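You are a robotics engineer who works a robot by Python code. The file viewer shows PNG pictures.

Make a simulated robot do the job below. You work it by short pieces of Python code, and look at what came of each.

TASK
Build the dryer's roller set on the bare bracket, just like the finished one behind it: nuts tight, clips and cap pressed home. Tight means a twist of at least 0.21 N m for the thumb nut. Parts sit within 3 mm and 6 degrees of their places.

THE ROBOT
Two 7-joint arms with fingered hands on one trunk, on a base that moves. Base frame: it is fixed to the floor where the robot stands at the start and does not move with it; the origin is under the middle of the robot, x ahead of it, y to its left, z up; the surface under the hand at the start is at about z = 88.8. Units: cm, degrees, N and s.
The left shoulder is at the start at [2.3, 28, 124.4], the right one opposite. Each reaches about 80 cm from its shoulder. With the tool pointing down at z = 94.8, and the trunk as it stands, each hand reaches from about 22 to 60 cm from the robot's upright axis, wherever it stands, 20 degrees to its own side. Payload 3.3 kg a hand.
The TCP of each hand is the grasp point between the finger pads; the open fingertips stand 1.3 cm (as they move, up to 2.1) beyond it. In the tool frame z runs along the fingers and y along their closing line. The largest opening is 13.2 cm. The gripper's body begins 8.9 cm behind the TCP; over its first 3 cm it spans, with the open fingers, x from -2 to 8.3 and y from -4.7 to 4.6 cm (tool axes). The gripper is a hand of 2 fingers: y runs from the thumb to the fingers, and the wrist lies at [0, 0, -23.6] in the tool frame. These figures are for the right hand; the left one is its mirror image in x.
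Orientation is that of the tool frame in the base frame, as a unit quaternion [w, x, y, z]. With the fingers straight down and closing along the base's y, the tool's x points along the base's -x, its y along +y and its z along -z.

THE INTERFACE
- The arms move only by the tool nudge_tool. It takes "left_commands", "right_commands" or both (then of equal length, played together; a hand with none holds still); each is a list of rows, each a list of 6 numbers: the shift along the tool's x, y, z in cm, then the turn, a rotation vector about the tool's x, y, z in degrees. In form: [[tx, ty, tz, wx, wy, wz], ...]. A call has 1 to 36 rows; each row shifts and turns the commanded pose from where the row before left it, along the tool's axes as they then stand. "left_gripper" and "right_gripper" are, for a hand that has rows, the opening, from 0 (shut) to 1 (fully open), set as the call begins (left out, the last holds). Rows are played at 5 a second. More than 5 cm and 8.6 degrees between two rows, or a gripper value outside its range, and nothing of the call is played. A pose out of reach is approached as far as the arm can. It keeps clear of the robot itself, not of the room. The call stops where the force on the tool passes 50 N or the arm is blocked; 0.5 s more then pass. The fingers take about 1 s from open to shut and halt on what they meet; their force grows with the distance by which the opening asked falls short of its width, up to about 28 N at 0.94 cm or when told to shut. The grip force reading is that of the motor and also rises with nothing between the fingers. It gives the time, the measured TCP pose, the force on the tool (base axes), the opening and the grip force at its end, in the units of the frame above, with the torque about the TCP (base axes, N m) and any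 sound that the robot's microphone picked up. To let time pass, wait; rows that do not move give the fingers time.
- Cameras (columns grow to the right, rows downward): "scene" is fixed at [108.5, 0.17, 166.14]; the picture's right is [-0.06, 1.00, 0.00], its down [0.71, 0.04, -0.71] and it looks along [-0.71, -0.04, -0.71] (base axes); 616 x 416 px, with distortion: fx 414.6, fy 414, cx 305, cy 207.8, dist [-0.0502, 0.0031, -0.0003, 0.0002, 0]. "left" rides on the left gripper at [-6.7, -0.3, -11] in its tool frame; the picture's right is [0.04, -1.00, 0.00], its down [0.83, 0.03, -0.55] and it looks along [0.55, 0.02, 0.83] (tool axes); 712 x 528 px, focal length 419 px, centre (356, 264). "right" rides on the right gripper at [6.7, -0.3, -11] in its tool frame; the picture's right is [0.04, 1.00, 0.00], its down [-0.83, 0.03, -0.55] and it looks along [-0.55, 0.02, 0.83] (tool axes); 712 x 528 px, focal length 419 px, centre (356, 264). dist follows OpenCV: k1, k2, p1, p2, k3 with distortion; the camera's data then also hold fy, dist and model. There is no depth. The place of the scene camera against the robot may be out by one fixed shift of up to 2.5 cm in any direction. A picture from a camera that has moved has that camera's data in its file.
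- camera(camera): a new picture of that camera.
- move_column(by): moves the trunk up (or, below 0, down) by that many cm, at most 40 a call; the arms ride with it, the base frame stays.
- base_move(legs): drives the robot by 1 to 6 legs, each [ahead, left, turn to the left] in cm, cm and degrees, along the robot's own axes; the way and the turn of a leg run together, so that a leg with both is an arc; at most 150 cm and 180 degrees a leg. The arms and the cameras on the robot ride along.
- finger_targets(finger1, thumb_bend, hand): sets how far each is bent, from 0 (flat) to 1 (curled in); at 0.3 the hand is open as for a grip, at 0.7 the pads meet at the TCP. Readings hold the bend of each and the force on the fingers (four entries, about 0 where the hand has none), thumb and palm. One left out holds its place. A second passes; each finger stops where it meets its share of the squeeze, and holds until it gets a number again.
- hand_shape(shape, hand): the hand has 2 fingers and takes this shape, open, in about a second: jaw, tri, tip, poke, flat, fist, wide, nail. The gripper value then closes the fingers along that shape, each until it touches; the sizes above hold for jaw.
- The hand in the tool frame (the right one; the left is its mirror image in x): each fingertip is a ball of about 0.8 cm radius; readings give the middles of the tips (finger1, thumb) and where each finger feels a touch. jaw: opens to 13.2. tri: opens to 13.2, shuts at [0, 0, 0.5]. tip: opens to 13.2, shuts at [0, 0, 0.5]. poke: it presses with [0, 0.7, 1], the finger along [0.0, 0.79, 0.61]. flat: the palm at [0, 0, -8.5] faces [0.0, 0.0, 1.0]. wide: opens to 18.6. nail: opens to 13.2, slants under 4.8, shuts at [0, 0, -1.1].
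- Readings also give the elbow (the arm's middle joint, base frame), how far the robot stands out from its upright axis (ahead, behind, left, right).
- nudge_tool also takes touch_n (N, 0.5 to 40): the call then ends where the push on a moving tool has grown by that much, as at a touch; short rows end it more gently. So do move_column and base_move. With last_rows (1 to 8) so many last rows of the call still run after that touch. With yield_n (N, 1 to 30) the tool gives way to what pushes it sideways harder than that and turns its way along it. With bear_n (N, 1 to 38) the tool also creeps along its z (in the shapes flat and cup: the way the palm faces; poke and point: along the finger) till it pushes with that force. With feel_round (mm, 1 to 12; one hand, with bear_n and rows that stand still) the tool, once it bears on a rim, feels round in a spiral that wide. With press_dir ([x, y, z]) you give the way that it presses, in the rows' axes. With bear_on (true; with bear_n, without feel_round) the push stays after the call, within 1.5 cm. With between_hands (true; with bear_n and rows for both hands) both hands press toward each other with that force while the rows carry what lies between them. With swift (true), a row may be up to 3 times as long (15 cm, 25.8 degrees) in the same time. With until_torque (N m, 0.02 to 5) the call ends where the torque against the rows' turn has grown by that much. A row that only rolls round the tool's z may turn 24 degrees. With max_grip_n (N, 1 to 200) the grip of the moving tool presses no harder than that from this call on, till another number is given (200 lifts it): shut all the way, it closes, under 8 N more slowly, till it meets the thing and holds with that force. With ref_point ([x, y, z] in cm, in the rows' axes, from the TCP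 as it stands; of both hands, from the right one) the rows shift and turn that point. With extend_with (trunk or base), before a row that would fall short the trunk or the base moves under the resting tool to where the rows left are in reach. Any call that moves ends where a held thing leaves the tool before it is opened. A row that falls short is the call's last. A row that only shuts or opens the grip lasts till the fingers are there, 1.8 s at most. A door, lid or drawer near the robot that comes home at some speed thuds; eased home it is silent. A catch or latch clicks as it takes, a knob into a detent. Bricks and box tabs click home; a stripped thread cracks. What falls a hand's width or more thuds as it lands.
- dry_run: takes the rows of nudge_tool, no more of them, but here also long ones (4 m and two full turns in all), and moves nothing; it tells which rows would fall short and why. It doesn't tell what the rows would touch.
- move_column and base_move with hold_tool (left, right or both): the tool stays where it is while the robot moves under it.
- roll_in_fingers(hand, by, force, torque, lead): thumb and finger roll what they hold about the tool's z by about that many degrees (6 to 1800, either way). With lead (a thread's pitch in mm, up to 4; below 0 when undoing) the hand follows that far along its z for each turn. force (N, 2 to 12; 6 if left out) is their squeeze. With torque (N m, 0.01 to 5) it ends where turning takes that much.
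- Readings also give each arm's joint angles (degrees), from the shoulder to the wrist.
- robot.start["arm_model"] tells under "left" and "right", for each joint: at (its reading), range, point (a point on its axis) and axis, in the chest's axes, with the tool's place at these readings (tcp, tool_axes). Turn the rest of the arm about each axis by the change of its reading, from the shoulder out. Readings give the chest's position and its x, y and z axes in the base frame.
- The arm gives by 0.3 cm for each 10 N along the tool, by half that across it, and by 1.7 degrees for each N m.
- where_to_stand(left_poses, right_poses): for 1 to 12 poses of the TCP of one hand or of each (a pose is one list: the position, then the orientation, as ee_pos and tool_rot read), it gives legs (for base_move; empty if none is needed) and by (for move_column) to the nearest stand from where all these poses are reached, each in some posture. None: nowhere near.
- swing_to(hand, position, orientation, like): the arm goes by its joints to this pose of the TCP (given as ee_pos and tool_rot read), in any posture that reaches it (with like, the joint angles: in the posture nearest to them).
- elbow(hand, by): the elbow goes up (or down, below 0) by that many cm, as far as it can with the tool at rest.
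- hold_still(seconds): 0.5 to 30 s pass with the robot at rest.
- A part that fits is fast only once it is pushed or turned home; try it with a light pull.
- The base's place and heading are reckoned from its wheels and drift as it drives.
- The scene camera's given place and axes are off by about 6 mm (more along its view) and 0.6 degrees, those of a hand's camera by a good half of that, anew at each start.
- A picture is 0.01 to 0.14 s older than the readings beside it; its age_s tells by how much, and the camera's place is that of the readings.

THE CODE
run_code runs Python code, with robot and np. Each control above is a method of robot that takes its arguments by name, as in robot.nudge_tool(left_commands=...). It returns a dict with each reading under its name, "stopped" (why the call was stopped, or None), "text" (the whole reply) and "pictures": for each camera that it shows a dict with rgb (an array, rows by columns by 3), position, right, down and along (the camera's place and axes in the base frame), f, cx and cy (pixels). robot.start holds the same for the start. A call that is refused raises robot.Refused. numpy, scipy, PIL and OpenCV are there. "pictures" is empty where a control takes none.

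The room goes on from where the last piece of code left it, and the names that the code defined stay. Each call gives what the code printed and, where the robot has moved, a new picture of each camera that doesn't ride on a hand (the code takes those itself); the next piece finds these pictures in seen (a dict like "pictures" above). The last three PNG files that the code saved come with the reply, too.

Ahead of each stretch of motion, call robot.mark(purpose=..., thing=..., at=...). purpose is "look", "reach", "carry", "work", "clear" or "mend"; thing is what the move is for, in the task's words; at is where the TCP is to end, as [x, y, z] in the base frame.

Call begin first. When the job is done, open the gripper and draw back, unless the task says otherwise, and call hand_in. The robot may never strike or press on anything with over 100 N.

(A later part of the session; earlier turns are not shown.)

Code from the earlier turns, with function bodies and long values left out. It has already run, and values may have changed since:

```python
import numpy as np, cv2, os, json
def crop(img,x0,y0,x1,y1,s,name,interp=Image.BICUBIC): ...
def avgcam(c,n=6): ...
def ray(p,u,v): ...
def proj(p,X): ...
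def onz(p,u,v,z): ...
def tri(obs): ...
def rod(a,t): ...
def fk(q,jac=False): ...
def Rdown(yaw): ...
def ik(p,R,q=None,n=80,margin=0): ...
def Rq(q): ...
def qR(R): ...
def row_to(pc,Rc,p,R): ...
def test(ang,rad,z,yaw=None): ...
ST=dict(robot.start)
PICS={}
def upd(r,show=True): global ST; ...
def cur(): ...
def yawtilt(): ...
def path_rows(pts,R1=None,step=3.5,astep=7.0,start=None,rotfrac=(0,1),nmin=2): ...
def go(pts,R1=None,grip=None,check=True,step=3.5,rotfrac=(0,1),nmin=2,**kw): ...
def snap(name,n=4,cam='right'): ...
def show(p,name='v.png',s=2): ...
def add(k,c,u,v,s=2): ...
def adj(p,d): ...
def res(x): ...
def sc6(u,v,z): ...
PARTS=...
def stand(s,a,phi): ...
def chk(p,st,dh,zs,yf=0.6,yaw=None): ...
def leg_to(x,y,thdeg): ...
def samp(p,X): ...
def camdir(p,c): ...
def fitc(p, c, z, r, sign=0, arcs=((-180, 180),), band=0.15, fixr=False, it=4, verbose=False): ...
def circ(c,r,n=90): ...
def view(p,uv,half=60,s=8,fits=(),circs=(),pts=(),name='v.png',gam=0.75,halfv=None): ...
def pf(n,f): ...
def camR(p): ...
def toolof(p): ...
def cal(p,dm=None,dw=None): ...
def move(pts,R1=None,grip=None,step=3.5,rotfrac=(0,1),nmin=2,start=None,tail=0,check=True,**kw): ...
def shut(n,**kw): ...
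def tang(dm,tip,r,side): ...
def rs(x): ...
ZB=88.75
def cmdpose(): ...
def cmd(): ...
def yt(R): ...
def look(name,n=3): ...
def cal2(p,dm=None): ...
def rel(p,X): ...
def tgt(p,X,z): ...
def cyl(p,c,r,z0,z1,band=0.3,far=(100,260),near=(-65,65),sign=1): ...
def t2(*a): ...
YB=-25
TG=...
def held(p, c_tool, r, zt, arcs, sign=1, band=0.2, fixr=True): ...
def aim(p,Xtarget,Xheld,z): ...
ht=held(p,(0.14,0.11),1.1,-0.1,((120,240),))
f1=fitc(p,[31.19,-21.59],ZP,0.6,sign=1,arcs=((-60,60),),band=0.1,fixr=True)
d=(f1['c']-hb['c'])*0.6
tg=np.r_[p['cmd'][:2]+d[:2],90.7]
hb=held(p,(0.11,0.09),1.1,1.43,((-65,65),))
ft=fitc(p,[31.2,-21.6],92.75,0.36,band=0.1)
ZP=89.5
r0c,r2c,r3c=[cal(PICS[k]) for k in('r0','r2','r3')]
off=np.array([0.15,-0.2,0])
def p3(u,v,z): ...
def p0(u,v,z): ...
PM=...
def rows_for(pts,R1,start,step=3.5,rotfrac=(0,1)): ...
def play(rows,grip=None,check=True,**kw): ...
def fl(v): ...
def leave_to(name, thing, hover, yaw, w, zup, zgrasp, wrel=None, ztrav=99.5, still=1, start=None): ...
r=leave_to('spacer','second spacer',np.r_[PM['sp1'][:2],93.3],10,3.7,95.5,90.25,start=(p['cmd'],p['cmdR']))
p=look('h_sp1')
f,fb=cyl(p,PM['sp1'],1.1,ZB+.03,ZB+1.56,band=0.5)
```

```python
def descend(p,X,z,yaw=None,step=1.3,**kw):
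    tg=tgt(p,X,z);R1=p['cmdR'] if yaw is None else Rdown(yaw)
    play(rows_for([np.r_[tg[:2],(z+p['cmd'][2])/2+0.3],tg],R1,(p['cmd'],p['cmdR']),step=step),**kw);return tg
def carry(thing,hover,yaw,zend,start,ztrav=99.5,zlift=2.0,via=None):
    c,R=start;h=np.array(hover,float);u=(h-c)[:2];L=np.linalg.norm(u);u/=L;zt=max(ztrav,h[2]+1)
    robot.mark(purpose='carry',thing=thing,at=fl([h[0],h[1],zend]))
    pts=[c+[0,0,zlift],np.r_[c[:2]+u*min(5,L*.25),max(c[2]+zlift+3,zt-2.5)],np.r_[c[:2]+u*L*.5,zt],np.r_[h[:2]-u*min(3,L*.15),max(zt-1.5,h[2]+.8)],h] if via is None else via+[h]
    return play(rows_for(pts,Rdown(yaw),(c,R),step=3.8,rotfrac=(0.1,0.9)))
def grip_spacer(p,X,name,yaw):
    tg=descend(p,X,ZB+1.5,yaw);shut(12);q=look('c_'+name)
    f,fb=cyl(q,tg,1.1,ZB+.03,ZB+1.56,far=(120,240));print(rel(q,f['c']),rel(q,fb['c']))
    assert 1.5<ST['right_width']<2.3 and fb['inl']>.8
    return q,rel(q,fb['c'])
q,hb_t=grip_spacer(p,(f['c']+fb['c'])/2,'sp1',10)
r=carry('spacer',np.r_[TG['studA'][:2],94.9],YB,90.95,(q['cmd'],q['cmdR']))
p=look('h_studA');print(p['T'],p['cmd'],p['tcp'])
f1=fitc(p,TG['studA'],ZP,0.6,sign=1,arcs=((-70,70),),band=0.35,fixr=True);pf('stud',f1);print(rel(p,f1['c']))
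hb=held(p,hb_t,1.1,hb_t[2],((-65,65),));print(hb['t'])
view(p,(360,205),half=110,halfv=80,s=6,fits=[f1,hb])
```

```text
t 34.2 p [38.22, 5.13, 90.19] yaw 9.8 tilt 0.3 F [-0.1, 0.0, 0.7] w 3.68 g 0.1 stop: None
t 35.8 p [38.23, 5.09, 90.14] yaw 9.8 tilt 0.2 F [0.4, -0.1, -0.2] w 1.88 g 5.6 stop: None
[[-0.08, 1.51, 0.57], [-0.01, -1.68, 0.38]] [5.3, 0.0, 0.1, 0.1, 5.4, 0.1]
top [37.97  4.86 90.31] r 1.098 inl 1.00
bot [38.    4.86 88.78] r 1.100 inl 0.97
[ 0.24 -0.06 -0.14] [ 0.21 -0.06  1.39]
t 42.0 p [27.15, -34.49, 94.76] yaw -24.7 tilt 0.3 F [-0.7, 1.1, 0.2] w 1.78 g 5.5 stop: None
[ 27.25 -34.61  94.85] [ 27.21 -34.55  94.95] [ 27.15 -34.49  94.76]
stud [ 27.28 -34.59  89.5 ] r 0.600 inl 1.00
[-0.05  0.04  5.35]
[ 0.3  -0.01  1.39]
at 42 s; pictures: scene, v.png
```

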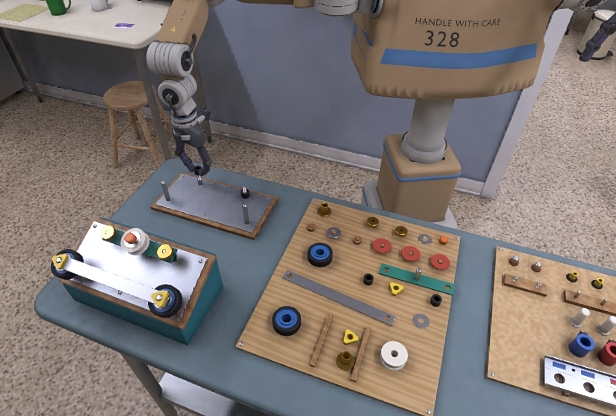

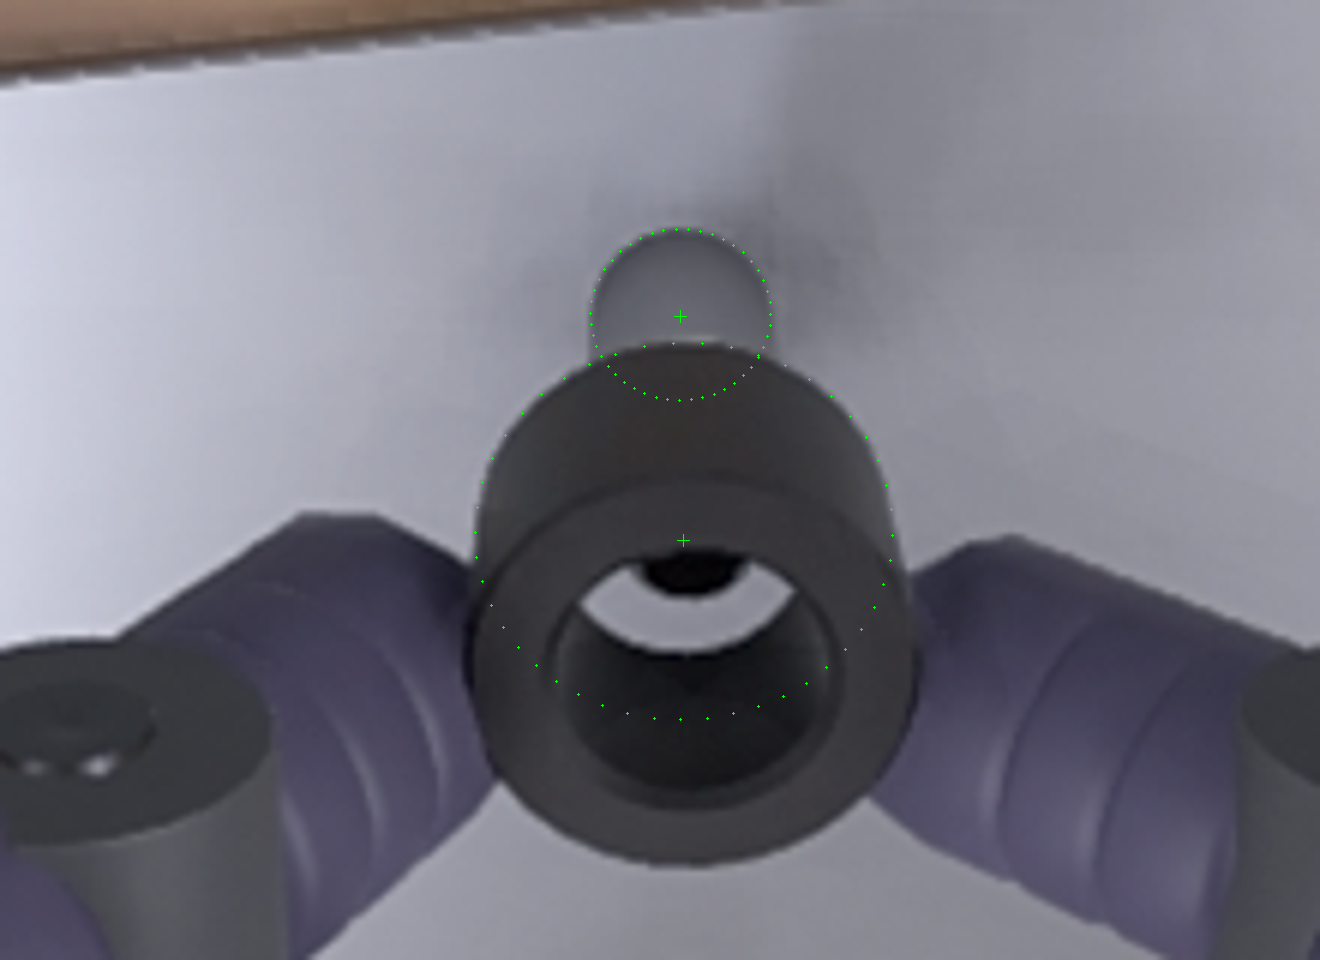

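```python
def cal2(p,dm=None):
    t,R=toolof(p);T=0.65*t+0.35*p['cmd'] if p.get('loaded') is None else t
    return cal(p,dm,np.r_[T-t,0,0,0])
def tgt(p,X,z): return np.r_[np.array(X)[:2],z]
def aim(p,Xt,Xh,z): return np.r_[(0.7*p['T']+0.3*p['cmd'])[:2]+(np.array(Xt)-np.array(Xh))[:2],z]
p=cal2(PICS['h_studA'])
f1=fitc(p,TG['studA'],ZP,0.6,sign=1,arcs=((-70,70),),band=0.35,fixr=True);pf('stud',f1)
hb=held(p,hb_t,1.1,hb_t[2],((-65,65),));ht=held(p,hb_t,1.1,hb_t[2]-1.53,((120,240),));print(hb['t'],ht['t'],ST.get('right_touch'),ST['right_fingertips'])
def insert(p,Xt,Xh,zabove,zend,touch=4,step=0.7,yaw=None,**kw):
    tg=aim(p,Xt,Xh,zend);R1=Rdown(YB if yaw is None else yaw);c=p['cmd']
    lat=np.linalg.norm(tg[:2]-c[:2]);rows=[row_to(c,p['cmdR'],np.r_[tg[:2],min(c[2],zabove)],R1)]
    z0=min(c[2],zabove);n=max(2,int(np.ceil((z0-zend)/step)))
    rows+=[[0,0,float((z0-zend)/n),0,0,0]]*n
    return play(rows,touch_n=touch,**kw)
r=insert(p,f1['c'],hb['c'],94.7,ZP+hb_t[2]-0.15,step=0.45)
p=look('s_studA');print(p['T'],p['cmd'],p['tcp'],r['right_fingertips'])
hb=held(p,hb_t,1.1,hb_t[2],((-65,65),));print(hb['t'],hb['c'])
view(p,(360,235),half=110,halfv=80,s=6,fits=[hb])
```

```text
stud [ 27.28 -34.61  89.5 ] r 0.600 inl 1.00
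[ 0.3  -0.01  1.39] [ 0.36 -0.01 -0.14] [[0.25, 1.0, 0.5], [0.21, -1.01, 0.4]] [[-0.12, 1.59, 0.55], [0.04, -1.64, 0.45]]
t 44.7 p [27.65, -34.75, 91.06] yaw -24.7 tilt 0.3 F [0.4, -0.1, 0.8] w 1.69 g 7.0 stop: stopped in row 10 (right hand): the force on the tool changed by as much as was asked; the commanded pose now lies on the row's line, as far along as the tool got
[ 27.57 -34.71  90.99] [ 27.61 -34.7   91.04] [ 27.65 -34.75  91.06] [[-0.02, 1.45, 0.44], [0.04, -1.64, 0.45]]
[ 0.4  -0.01  1.39] [ 27.2  -34.55  89.6 ]
at 45 s; pictures: scene, v.png
```

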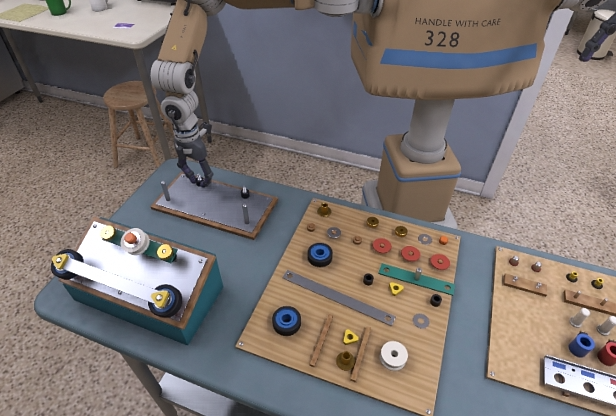

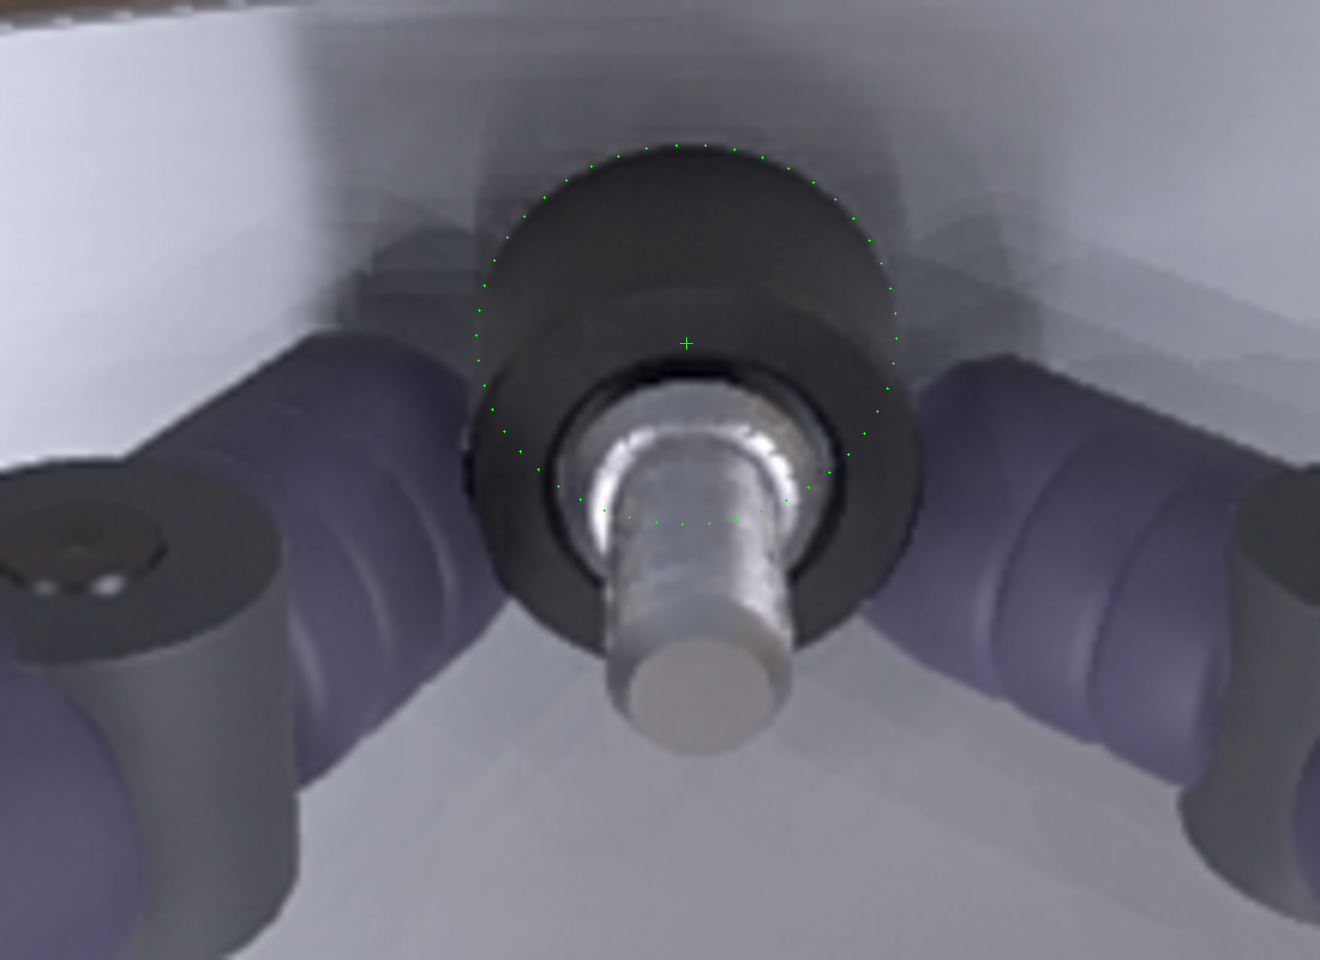

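```python
TG['studA']=np.array([27.27,-34.6,92.85])
r=leave_to('spacer','third spacer',np.r_[PM['sp3'][:2],93.3],10,3.7,95.5,90.25,start=(p['cmd'],p['cmdR']))
p=look('h_sp3');print(p['T'],p['cmd'],toolof(PICS['h_sp3'])[0])
f,fb=cyl(p,PM['sp3'],1.1,ZB+.03,ZB+1.56,band=0.5)
view(p,(356,200),half=350,halfv=200,s=2,fits=[f,fb],name='a.png')
assert f['inl']>.8 and fb['inl']>.8
tg=descend(p,(f['c']+fb['c'])/2,ZB+1.5,10)
p=look('g_sp3');print(p['T'],p['cmd'],toolof(PICS['g_sp3'])[0])
f,fb=cyl(p,tg,1.1,ZB+.03,ZB+1.56);print(rel(p,f['c']),rel(p,fb['c']),ST['right_fingertips'])
view(p,(360,235),half=140,halfv=80,s=5,fits=[f,fb])
```

```text
t 46.6 p [27.58, -34.9, 95.62] yaw -24.7 tilt 0.3 F [-0.4, 0.0, 0.1] w 3.9 g 0.0 stop: None
t 51.5 p [55.87, 9.53, 93.44] yaw 10.1 tilt 0.3 F [0.4, 0.4, 0.0] w 3.9 g 0.2 stop: None
[55.75  9.6  93.24] [55.72  9.59 93.31] [55.77  9.6  93.2 ]
top [55.74  9.84 90.31] r 1.084 inl 1.00
bot [55.77  9.84 88.78] r 1.100 inl 1.00
t 52.7 p [55.82, 9.89, 90.28] yaw 10.1 tilt 0.3 F [0.4, -0.4, 0.8] w 3.9 g 0.1 stop: None
[55.75  9.77 90.28] [55.76  9.84 90.25] [55.74  9.74 90.3 ]
top [55.84  9.86 90.31] r 1.101 inl 1.00
bot [55.87  9.86 88.78] r 1.100 inl 1.00
[-0.1   0.07 -0.03] [-0.14  0.07  1.5 ] [[-0.02, 2.74, 0.48], [0.0, -2.74, 0.44]]
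at 53 s; pictures: scene, a.png, v.png
```

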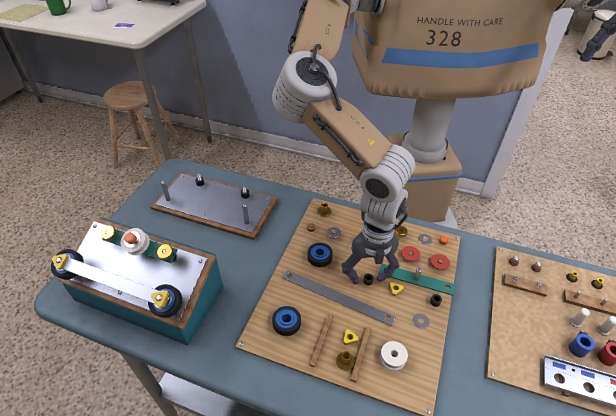

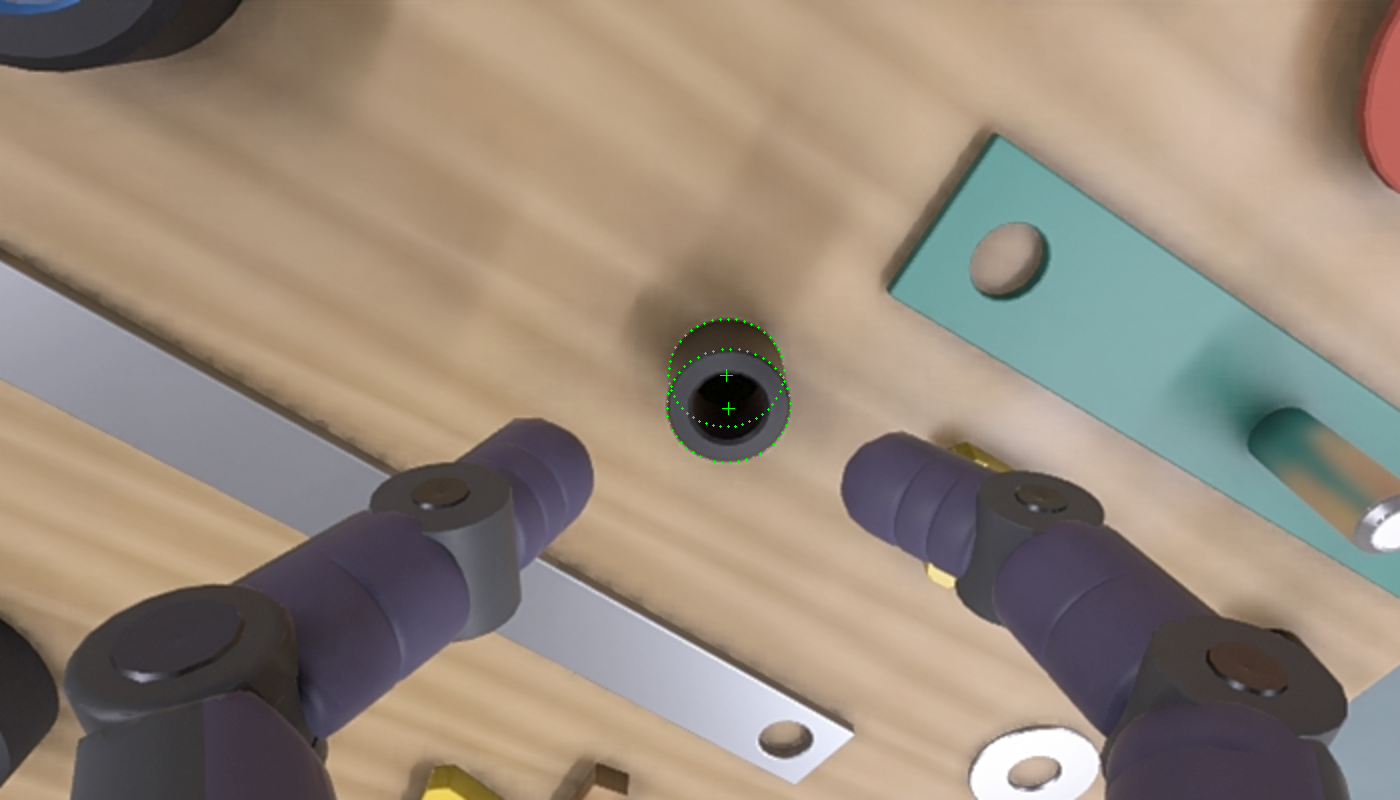

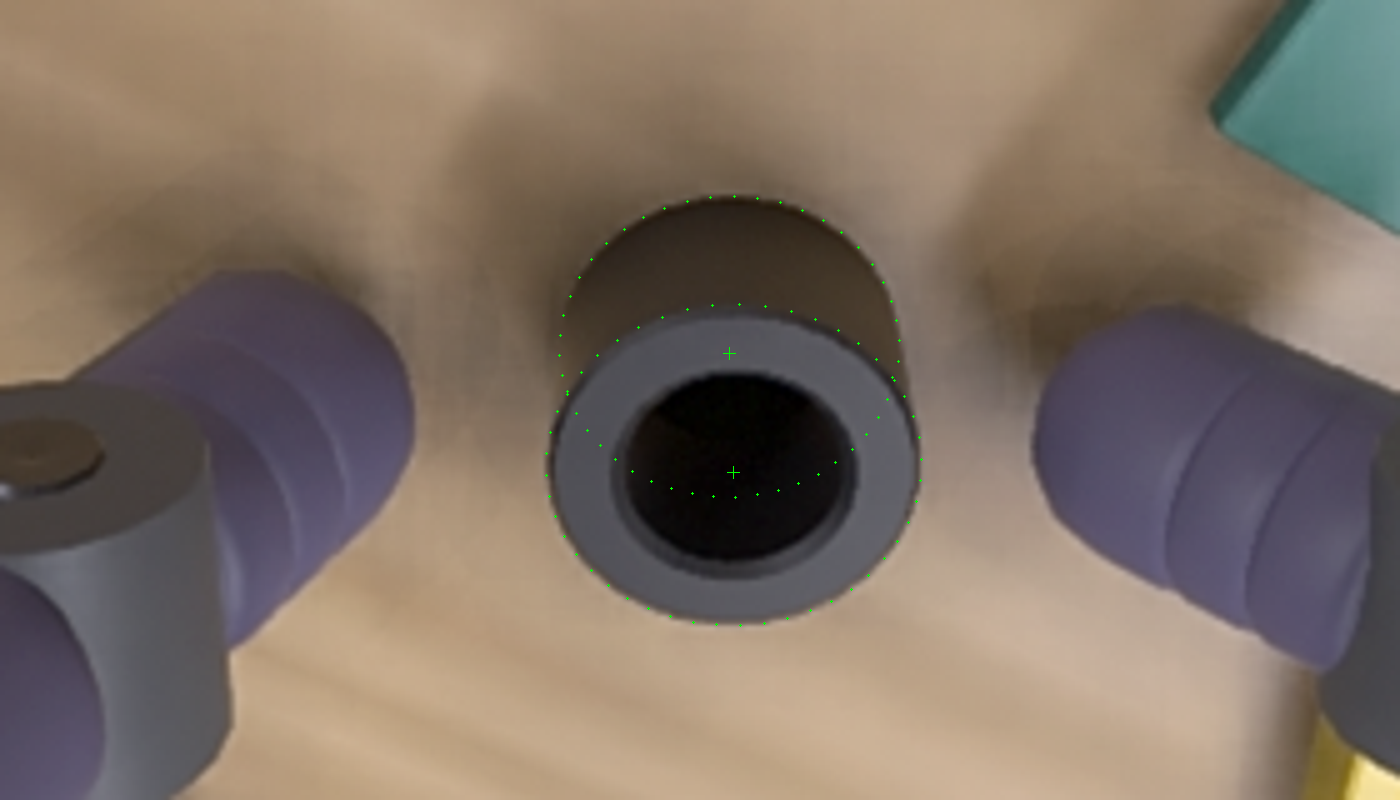

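```python
def shut(n,d=(0,0,0),**kw):
    r=upd(robot.nudge_tool(right_commands=[[float(d[0]),float(d[1]),float(d[2]),0,0,0]]+([[0]*6] if np.any(d) else []),right_gripper=0,max_grip_n=n,**kw));print(r['right_fingertips'],r.get('right_touch'));return r
shut(12);q=look('c_sp3')
f,fb=cyl(q,tg,1.1,ZB+.03,ZB+1.56,far=(120,240));hb_t=rel(q,fb['c']);print(rel(q,f['c']),hb_t)
assert 1.5<ST['right_width']<2.3 and fb['inl']>.8
r=carry('spacer',np.r_[TG['postB'][:2],98.2],YB,90.95,(q['cmd'],q['cmdR']),ztrav=100)
p=look('h_postB');print(p['T'],p['cmd'],p['tcp'],r.get('right_touch'))
f1=fitc(p,TG['postB'],ZP,0.6,sign=1,arcs=((-70,70),),band=0.35,fixr=True);pf('post',f1);print(rel(p,f1['c']))
hb=held(p,hb_t,1.1,hb_t[2],((-65,65),));print(hb['t'])
view(p,(360,195),half=110,halfv=90,s=6,fits=[f1,hb],circs=[(f1['c']+[0,0,6.2],0.4)])
```

```text
t 54.4 p [55.83, 9.89, 90.3] yaw 10.1 tilt 0.3 F [-0.3, -0.6, -0.2] w 2.01 g 12.1 stop: None
[[0.06, 1.67, 0.31], [-0.02, -1.57, 0.44]] [[-0.01, 1.08, 0.34], [-0.1, -1.03, 0.46]]
top [55.88  9.88 90.31] r 1.108 inl 1.00
bot [55.9   9.89 88.78] r 1.100 inl 0.97
[-0.13  0.08 -0.03] [-0.15  0.09  1.5 ]
t 58.2 p [40.76, -19.73, 98.27] yaw -25.0 tilt 0.3 F [-0.1, -1.1, -0.1] w 1.97 g 11.4 stop: None
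[ 40.65 -19.58  98.13] [ 40.71 -19.64  98.14] [ 40.76 -19.73  98.27] [[-0.05, 1.07, 0.39], [-0.03, -0.98, 0.32]]
post [ 40.63 -19.49  89.5 ] r 0.600 inl 1.00
[0.03 0.11 8.63]
[-0.16  0.09  1.5 ]
at 58 s; pictures: scene, v.png
```

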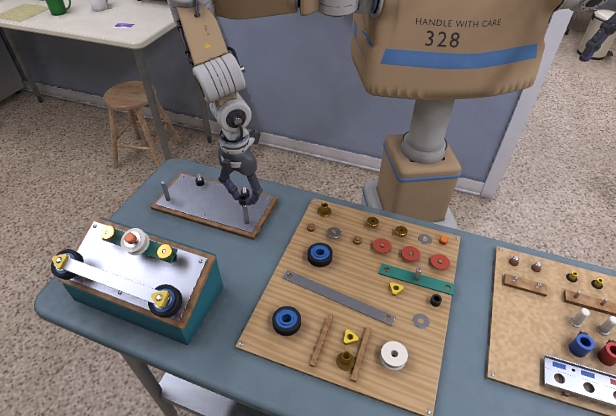

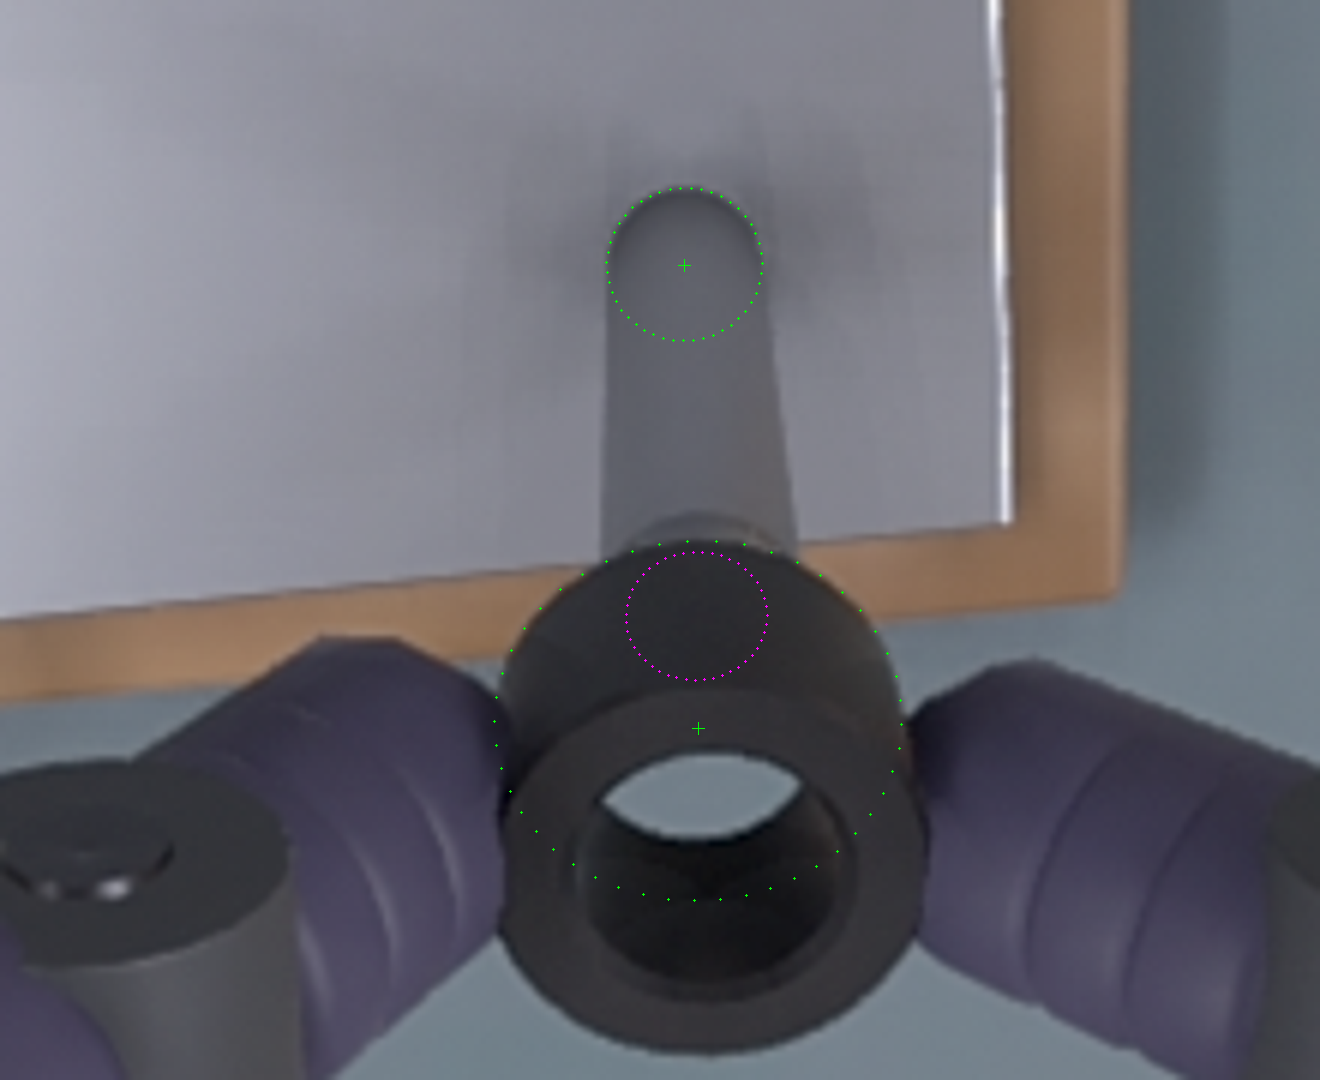

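```python
TG['postB'][:2]=f1['c'][:2]
r=insert(p,f1['c'],hb['c'],97.7,ZP+hb_t[2]-0.1,step=0.5)
p=look('s_postB');print(p['T'],p['cmd'],p['tcp'],r['right_fingertips'])
hb=held(p,hb_t,1.1,hb_t[2],((-65,65),));print(hb['t'],hb['c'])
view(p,(360,290),half=150,halfv=130,s=4,fits=[hb],circs=[(np.r_[hb['c'][:2],95.6],0.4)])
```

```text
t 62.0 p [40.57, -19.51, 90.96] yaw -25.0 tilt 0.3 F [0.9, -0.5, 0.9] w 1.85 g 12.6 stop: stopped in row 15 (right hand): the force on the tool changed by as much as was asked; the commanded pose now lies on the row's line, as far along as the tool got
[ 40.49 -19.52  91.05] [ 40.43 -19.54  91.05] [ 40.57 -19.51  90.96] [[0.05, 1.65, 0.39], [-0.06, -1.63, 0.43]]
[-0.18  0.02  1.5 ] [ 40.66 -19.57  89.55]
at 62 s; pictures: scene, v.png
```

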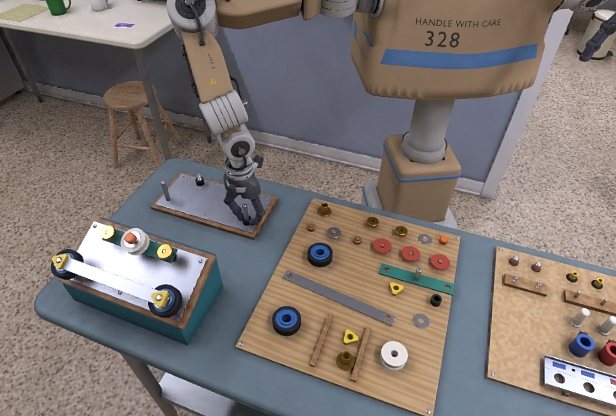

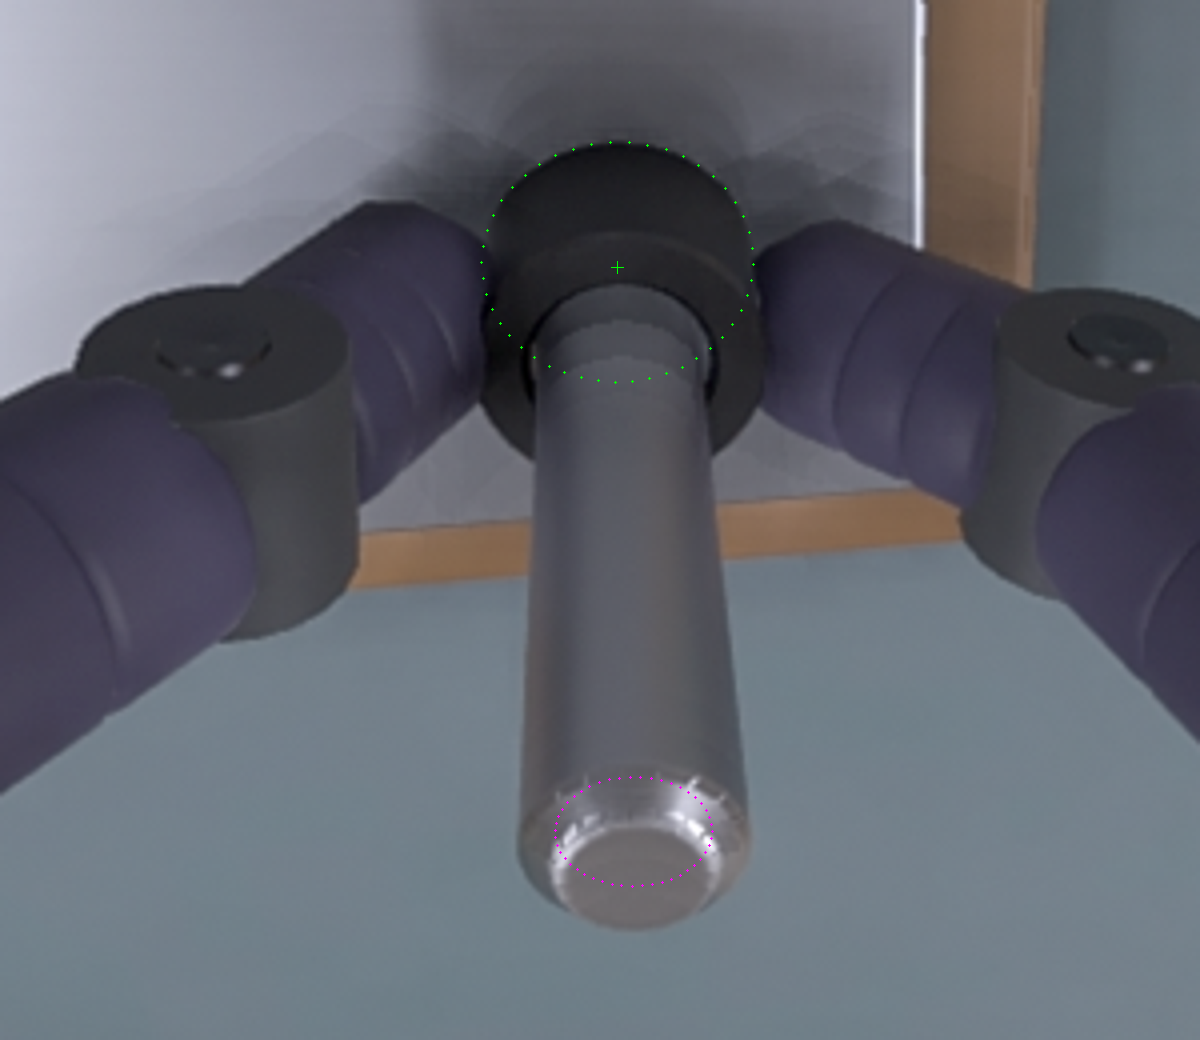

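```python
TG['postB'][2]=TG['postA'][2]=95.85
r=leave_to('spacer','fourth spacer',np.r_[PM['sp4'][:2]+[0.1,0.15],93.3],20,3.7,97.6,90.25,start=(p['cmd'],p['cmdR']))
p=look('h_sp4');print(p['T'],p['cmd'],toolof(PICS['h_sp4'])[0],r['right_joint angles'],r['chest position'])
f,fb=cyl(p,PM['sp4'],1.1,ZB+.03,ZB+1.56,band=0.5)
view(p,(356,200),half=350,halfv=200,s=2,fits=[f,fb],name='a.png')
assert f['inl']>.8 and fb['inl']>.8
tg=descend(p,(f['c']+fb['c'])/2,ZB+1.5,20)
p=look('g_sp4');print(p['T'],p['cmd'],toolof(PICS['g_sp4'])[0])
f,fb=cyl(p,tg,1.1,ZB+.03,ZB+1.56);print(rel(p,f['c']),rel(p,fb['c']),ST['right_fingertips'])
view(p,(360,235),half=140,halfv=80,s=5,fits=[f,fb])
```

```text
t 64.2 p [40.45, -19.37, 97.56] yaw -25.0 tilt 0.2 F [-0.7, -0.2, 0.2] w 3.69 g 0.1 stop: None
t 68.1 p [60.44, 24.1, 93.4] yaw 19.9 tilt 0.3 F [-0.7, -0.6, 0.4] w 3.69 g 0.1 stop: None
[60.3  24.06 93.36] [60.23 23.85 93.24] [60.33 24.17 93.42] [79.5, -12.9, -128.3, 28.5, -61.5, 24.9, 41.6] [11.87, 27.52, 137.92]
top [60.25 23.85 90.31] r 1.087 inl 1.00
bot [60.28 23.85 88.78] r 1.100 inl 1.00
t 69.5 p [60.32, 24.0, 90.27] yaw 19.9 tilt 0.3 F [0.3, -0.8, -1.0] w 3.69 g 0.1 stop: None
[60.31 24.08 90.27] [60.26 23.85 90.24] [60.34 24.21 90.29]
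top [60.26 23.94 90.31] r 1.092 inl 1.00
bot [60.28 23.95 88.78] r 1.100 inl 1.00
[ 0.11 -0.12 -0.04] [ 0.07 -0.12  1.49] [[-0.01, 2.65, 0.6], [0.03, -2.71, 0.46]]
at 70 s; pictures: scene, a.png, v.png
```

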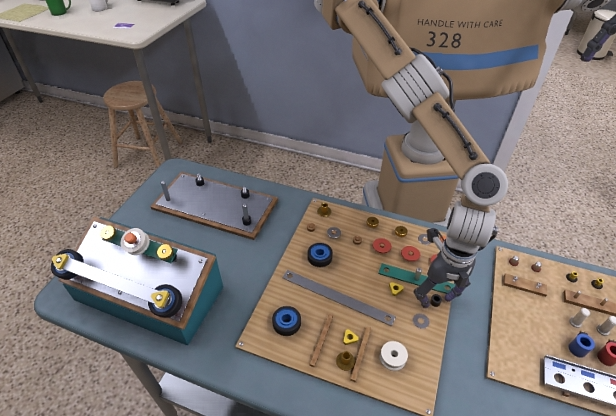

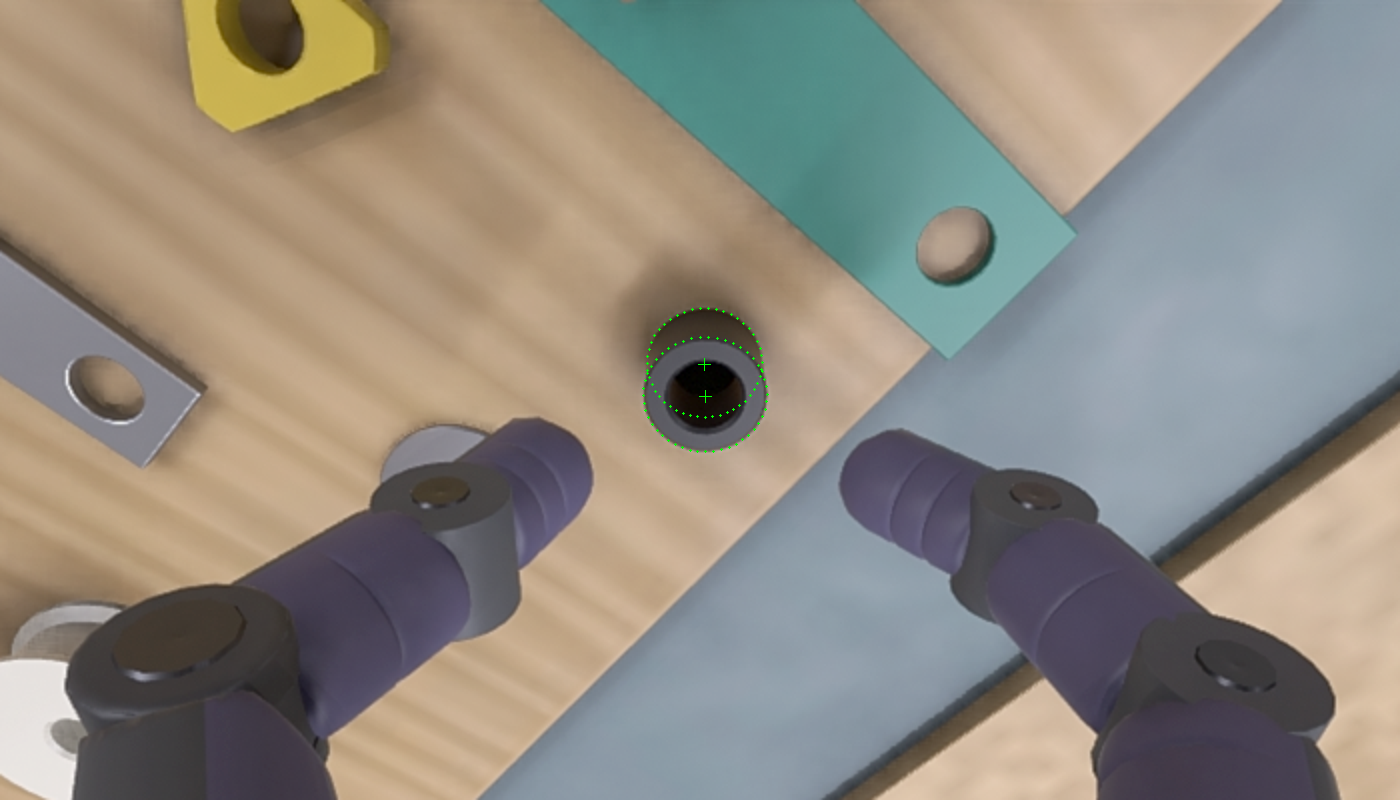

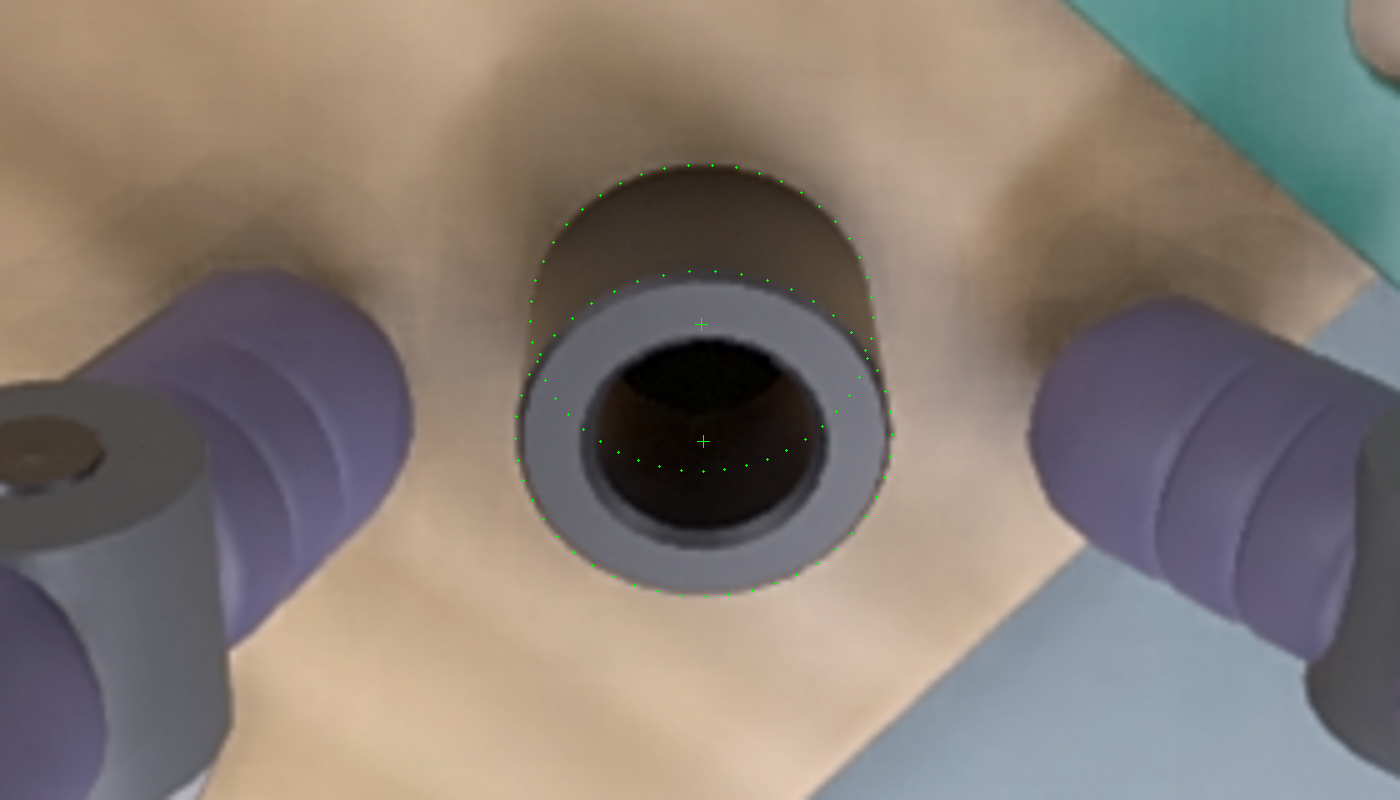

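```python
shut(12,(0.06,0,0));q=look('c_sp4')
f,fb=cyl(q,tg,1.1,ZB+.03,ZB+1.56,far=(120,240));hb_t=rel(q,fb['c']);print(rel(q,f['c']),hb_t)
assert 1.5<ST['right_width']<2.3 and fb['inl']>.8
c=q['cmd'];TG['postA'][:2]=[33.95,-41.55]
r=carry('spacer',np.r_[TG['postA'][:2],98.4],YB,90.95,(q['cmd'],q['cmdR']),via=[c+[0,0,2],c+[-4,-3,7.5],[46,0,101],[38,-25,101],[34.5,-39,100]])
p=look('h_postA');print(p['T'],p['cmd'],p['tcp'],r.get('right_touch'),r['right_joint angles'])
f1=fitc(p,TG['postA'],ZP,0.6,sign=1,arcs=((-70,70),),band=0.35,fixr=True);pf('post',f1);print(rel(p,f1['c']))
hb=held(p,hb_t,1.1,hb_t[2],((-65,65),));print(hb['t'])
view(p,(360,195),half=110,halfv=90,s=6,fits=[f1,hb],circs=[(f1['c']+[0,0,6.35],0.4)])
```

```text
t 71.3 p [60.36, 23.98, 90.26] yaw 19.9 tilt 0.3 F [-0.3, -0.7, 0.1] w 1.82 g 5.7 stop: None
[[-0.01, 1.55, 0.46], [0.03, -1.73, 0.38]] [[0.16, 1.0, 0.54], [0.2, -1.05, 0.43]]
top [60.13 23.96 90.31] r 1.115 inl 1.00
bot [60.16 23.97 88.78] r 1.100 inl 0.97
[ 0.22 -0.03 -0.05] [ 0.18 -0.03  1.48]
t 76.9 p [33.92, -41.52, 98.4] yaw -24.6 tilt 0.4 F [-0.3, 0.3, -0.7] w 1.55 g 5.1 stop: None
[ 33.96 -41.55  98.35] [ 33.93 -41.59  98.43] [ 33.92 -41.52  98.4 ] [[0.21, 0.99, 0.54], [0.23, -1.05, 0.45]] [78.6, 101.7, -110.1, 68.3, -61.4, 13.2, 4.4]
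post [ 33.87 -41.57  89.5 ] r 0.600 inl 1.00
[ 0.01 -0.04  8.85]
[ 0.33 -0.06  1.48]
at 77 s; pictures: scene, v.png
```

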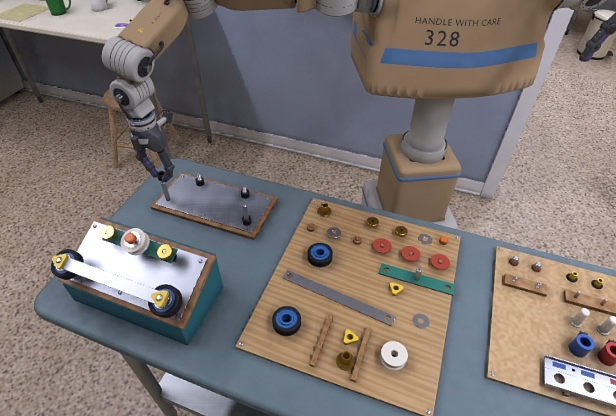

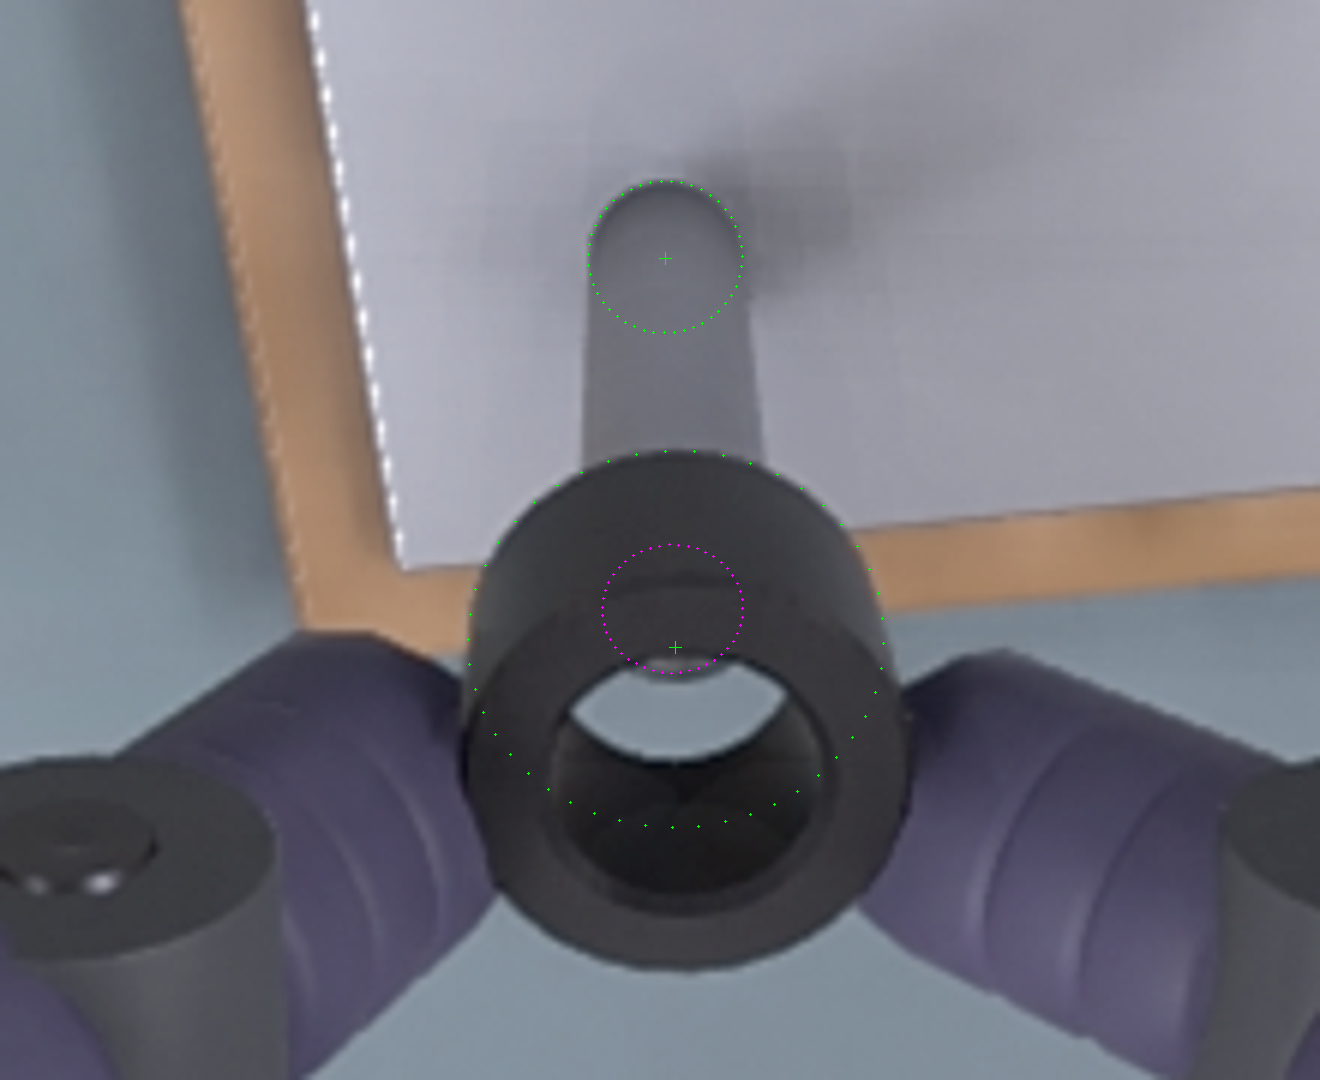

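```python
TG['postA'][:2]=f1['c'][:2]
p=look('h_postA2',1);f1=fitc(p,TG['postA'],ZP,0.6,sign=1,arcs=((-70,70),),band=0.35,fixr=True);hb=held(p,hb['t'],1.1,hb_t[2],((-65,65),));print(hb['t'],rel(p,f1['c']))
r=insert(p,f1['c'],hb['c'],97.9,ZP+hb_t[2]-0.1,step=0.5)
p=look('s_postA');print(p['T'],p['cmd'],p['tcp'],r['right_fingertips'])
hb=held(p,hb['t'],1.1,hb_t[2],((-65,65),));print(hb['t'],hb['c'])
view(p,(360,290),half=150,halfv=130,s=4,fits=[hb],circs=[(np.r_[hb['c'][:2],95.85],0.4)])
```

```text
[ 0.33 -0.06  1.48] [ 0.01 -0.04  8.85]
t 80.9 p [34.27, -41.66, 90.95] yaw -24.8 tilt 0.3 F [0.3, -1.4, 1.5] w 1.67 g 6.4 stop: stopped in row 16 (right hand): the force on the tool changed by as much as was asked; the commanded pose now lies on the row's line, as far along as the tool got
[ 34.15 -41.64  90.92] [ 34.21 -41.62  91.06] [ 34.27 -41.66  90.95] [[0.0, 1.45, 0.46], [-0.04, -1.6, 0.41]]
[ 0.33 -0.04  1.48] [ 33.82 -41.54  89.45]
at 81 s; pictures: scene, v.png
```

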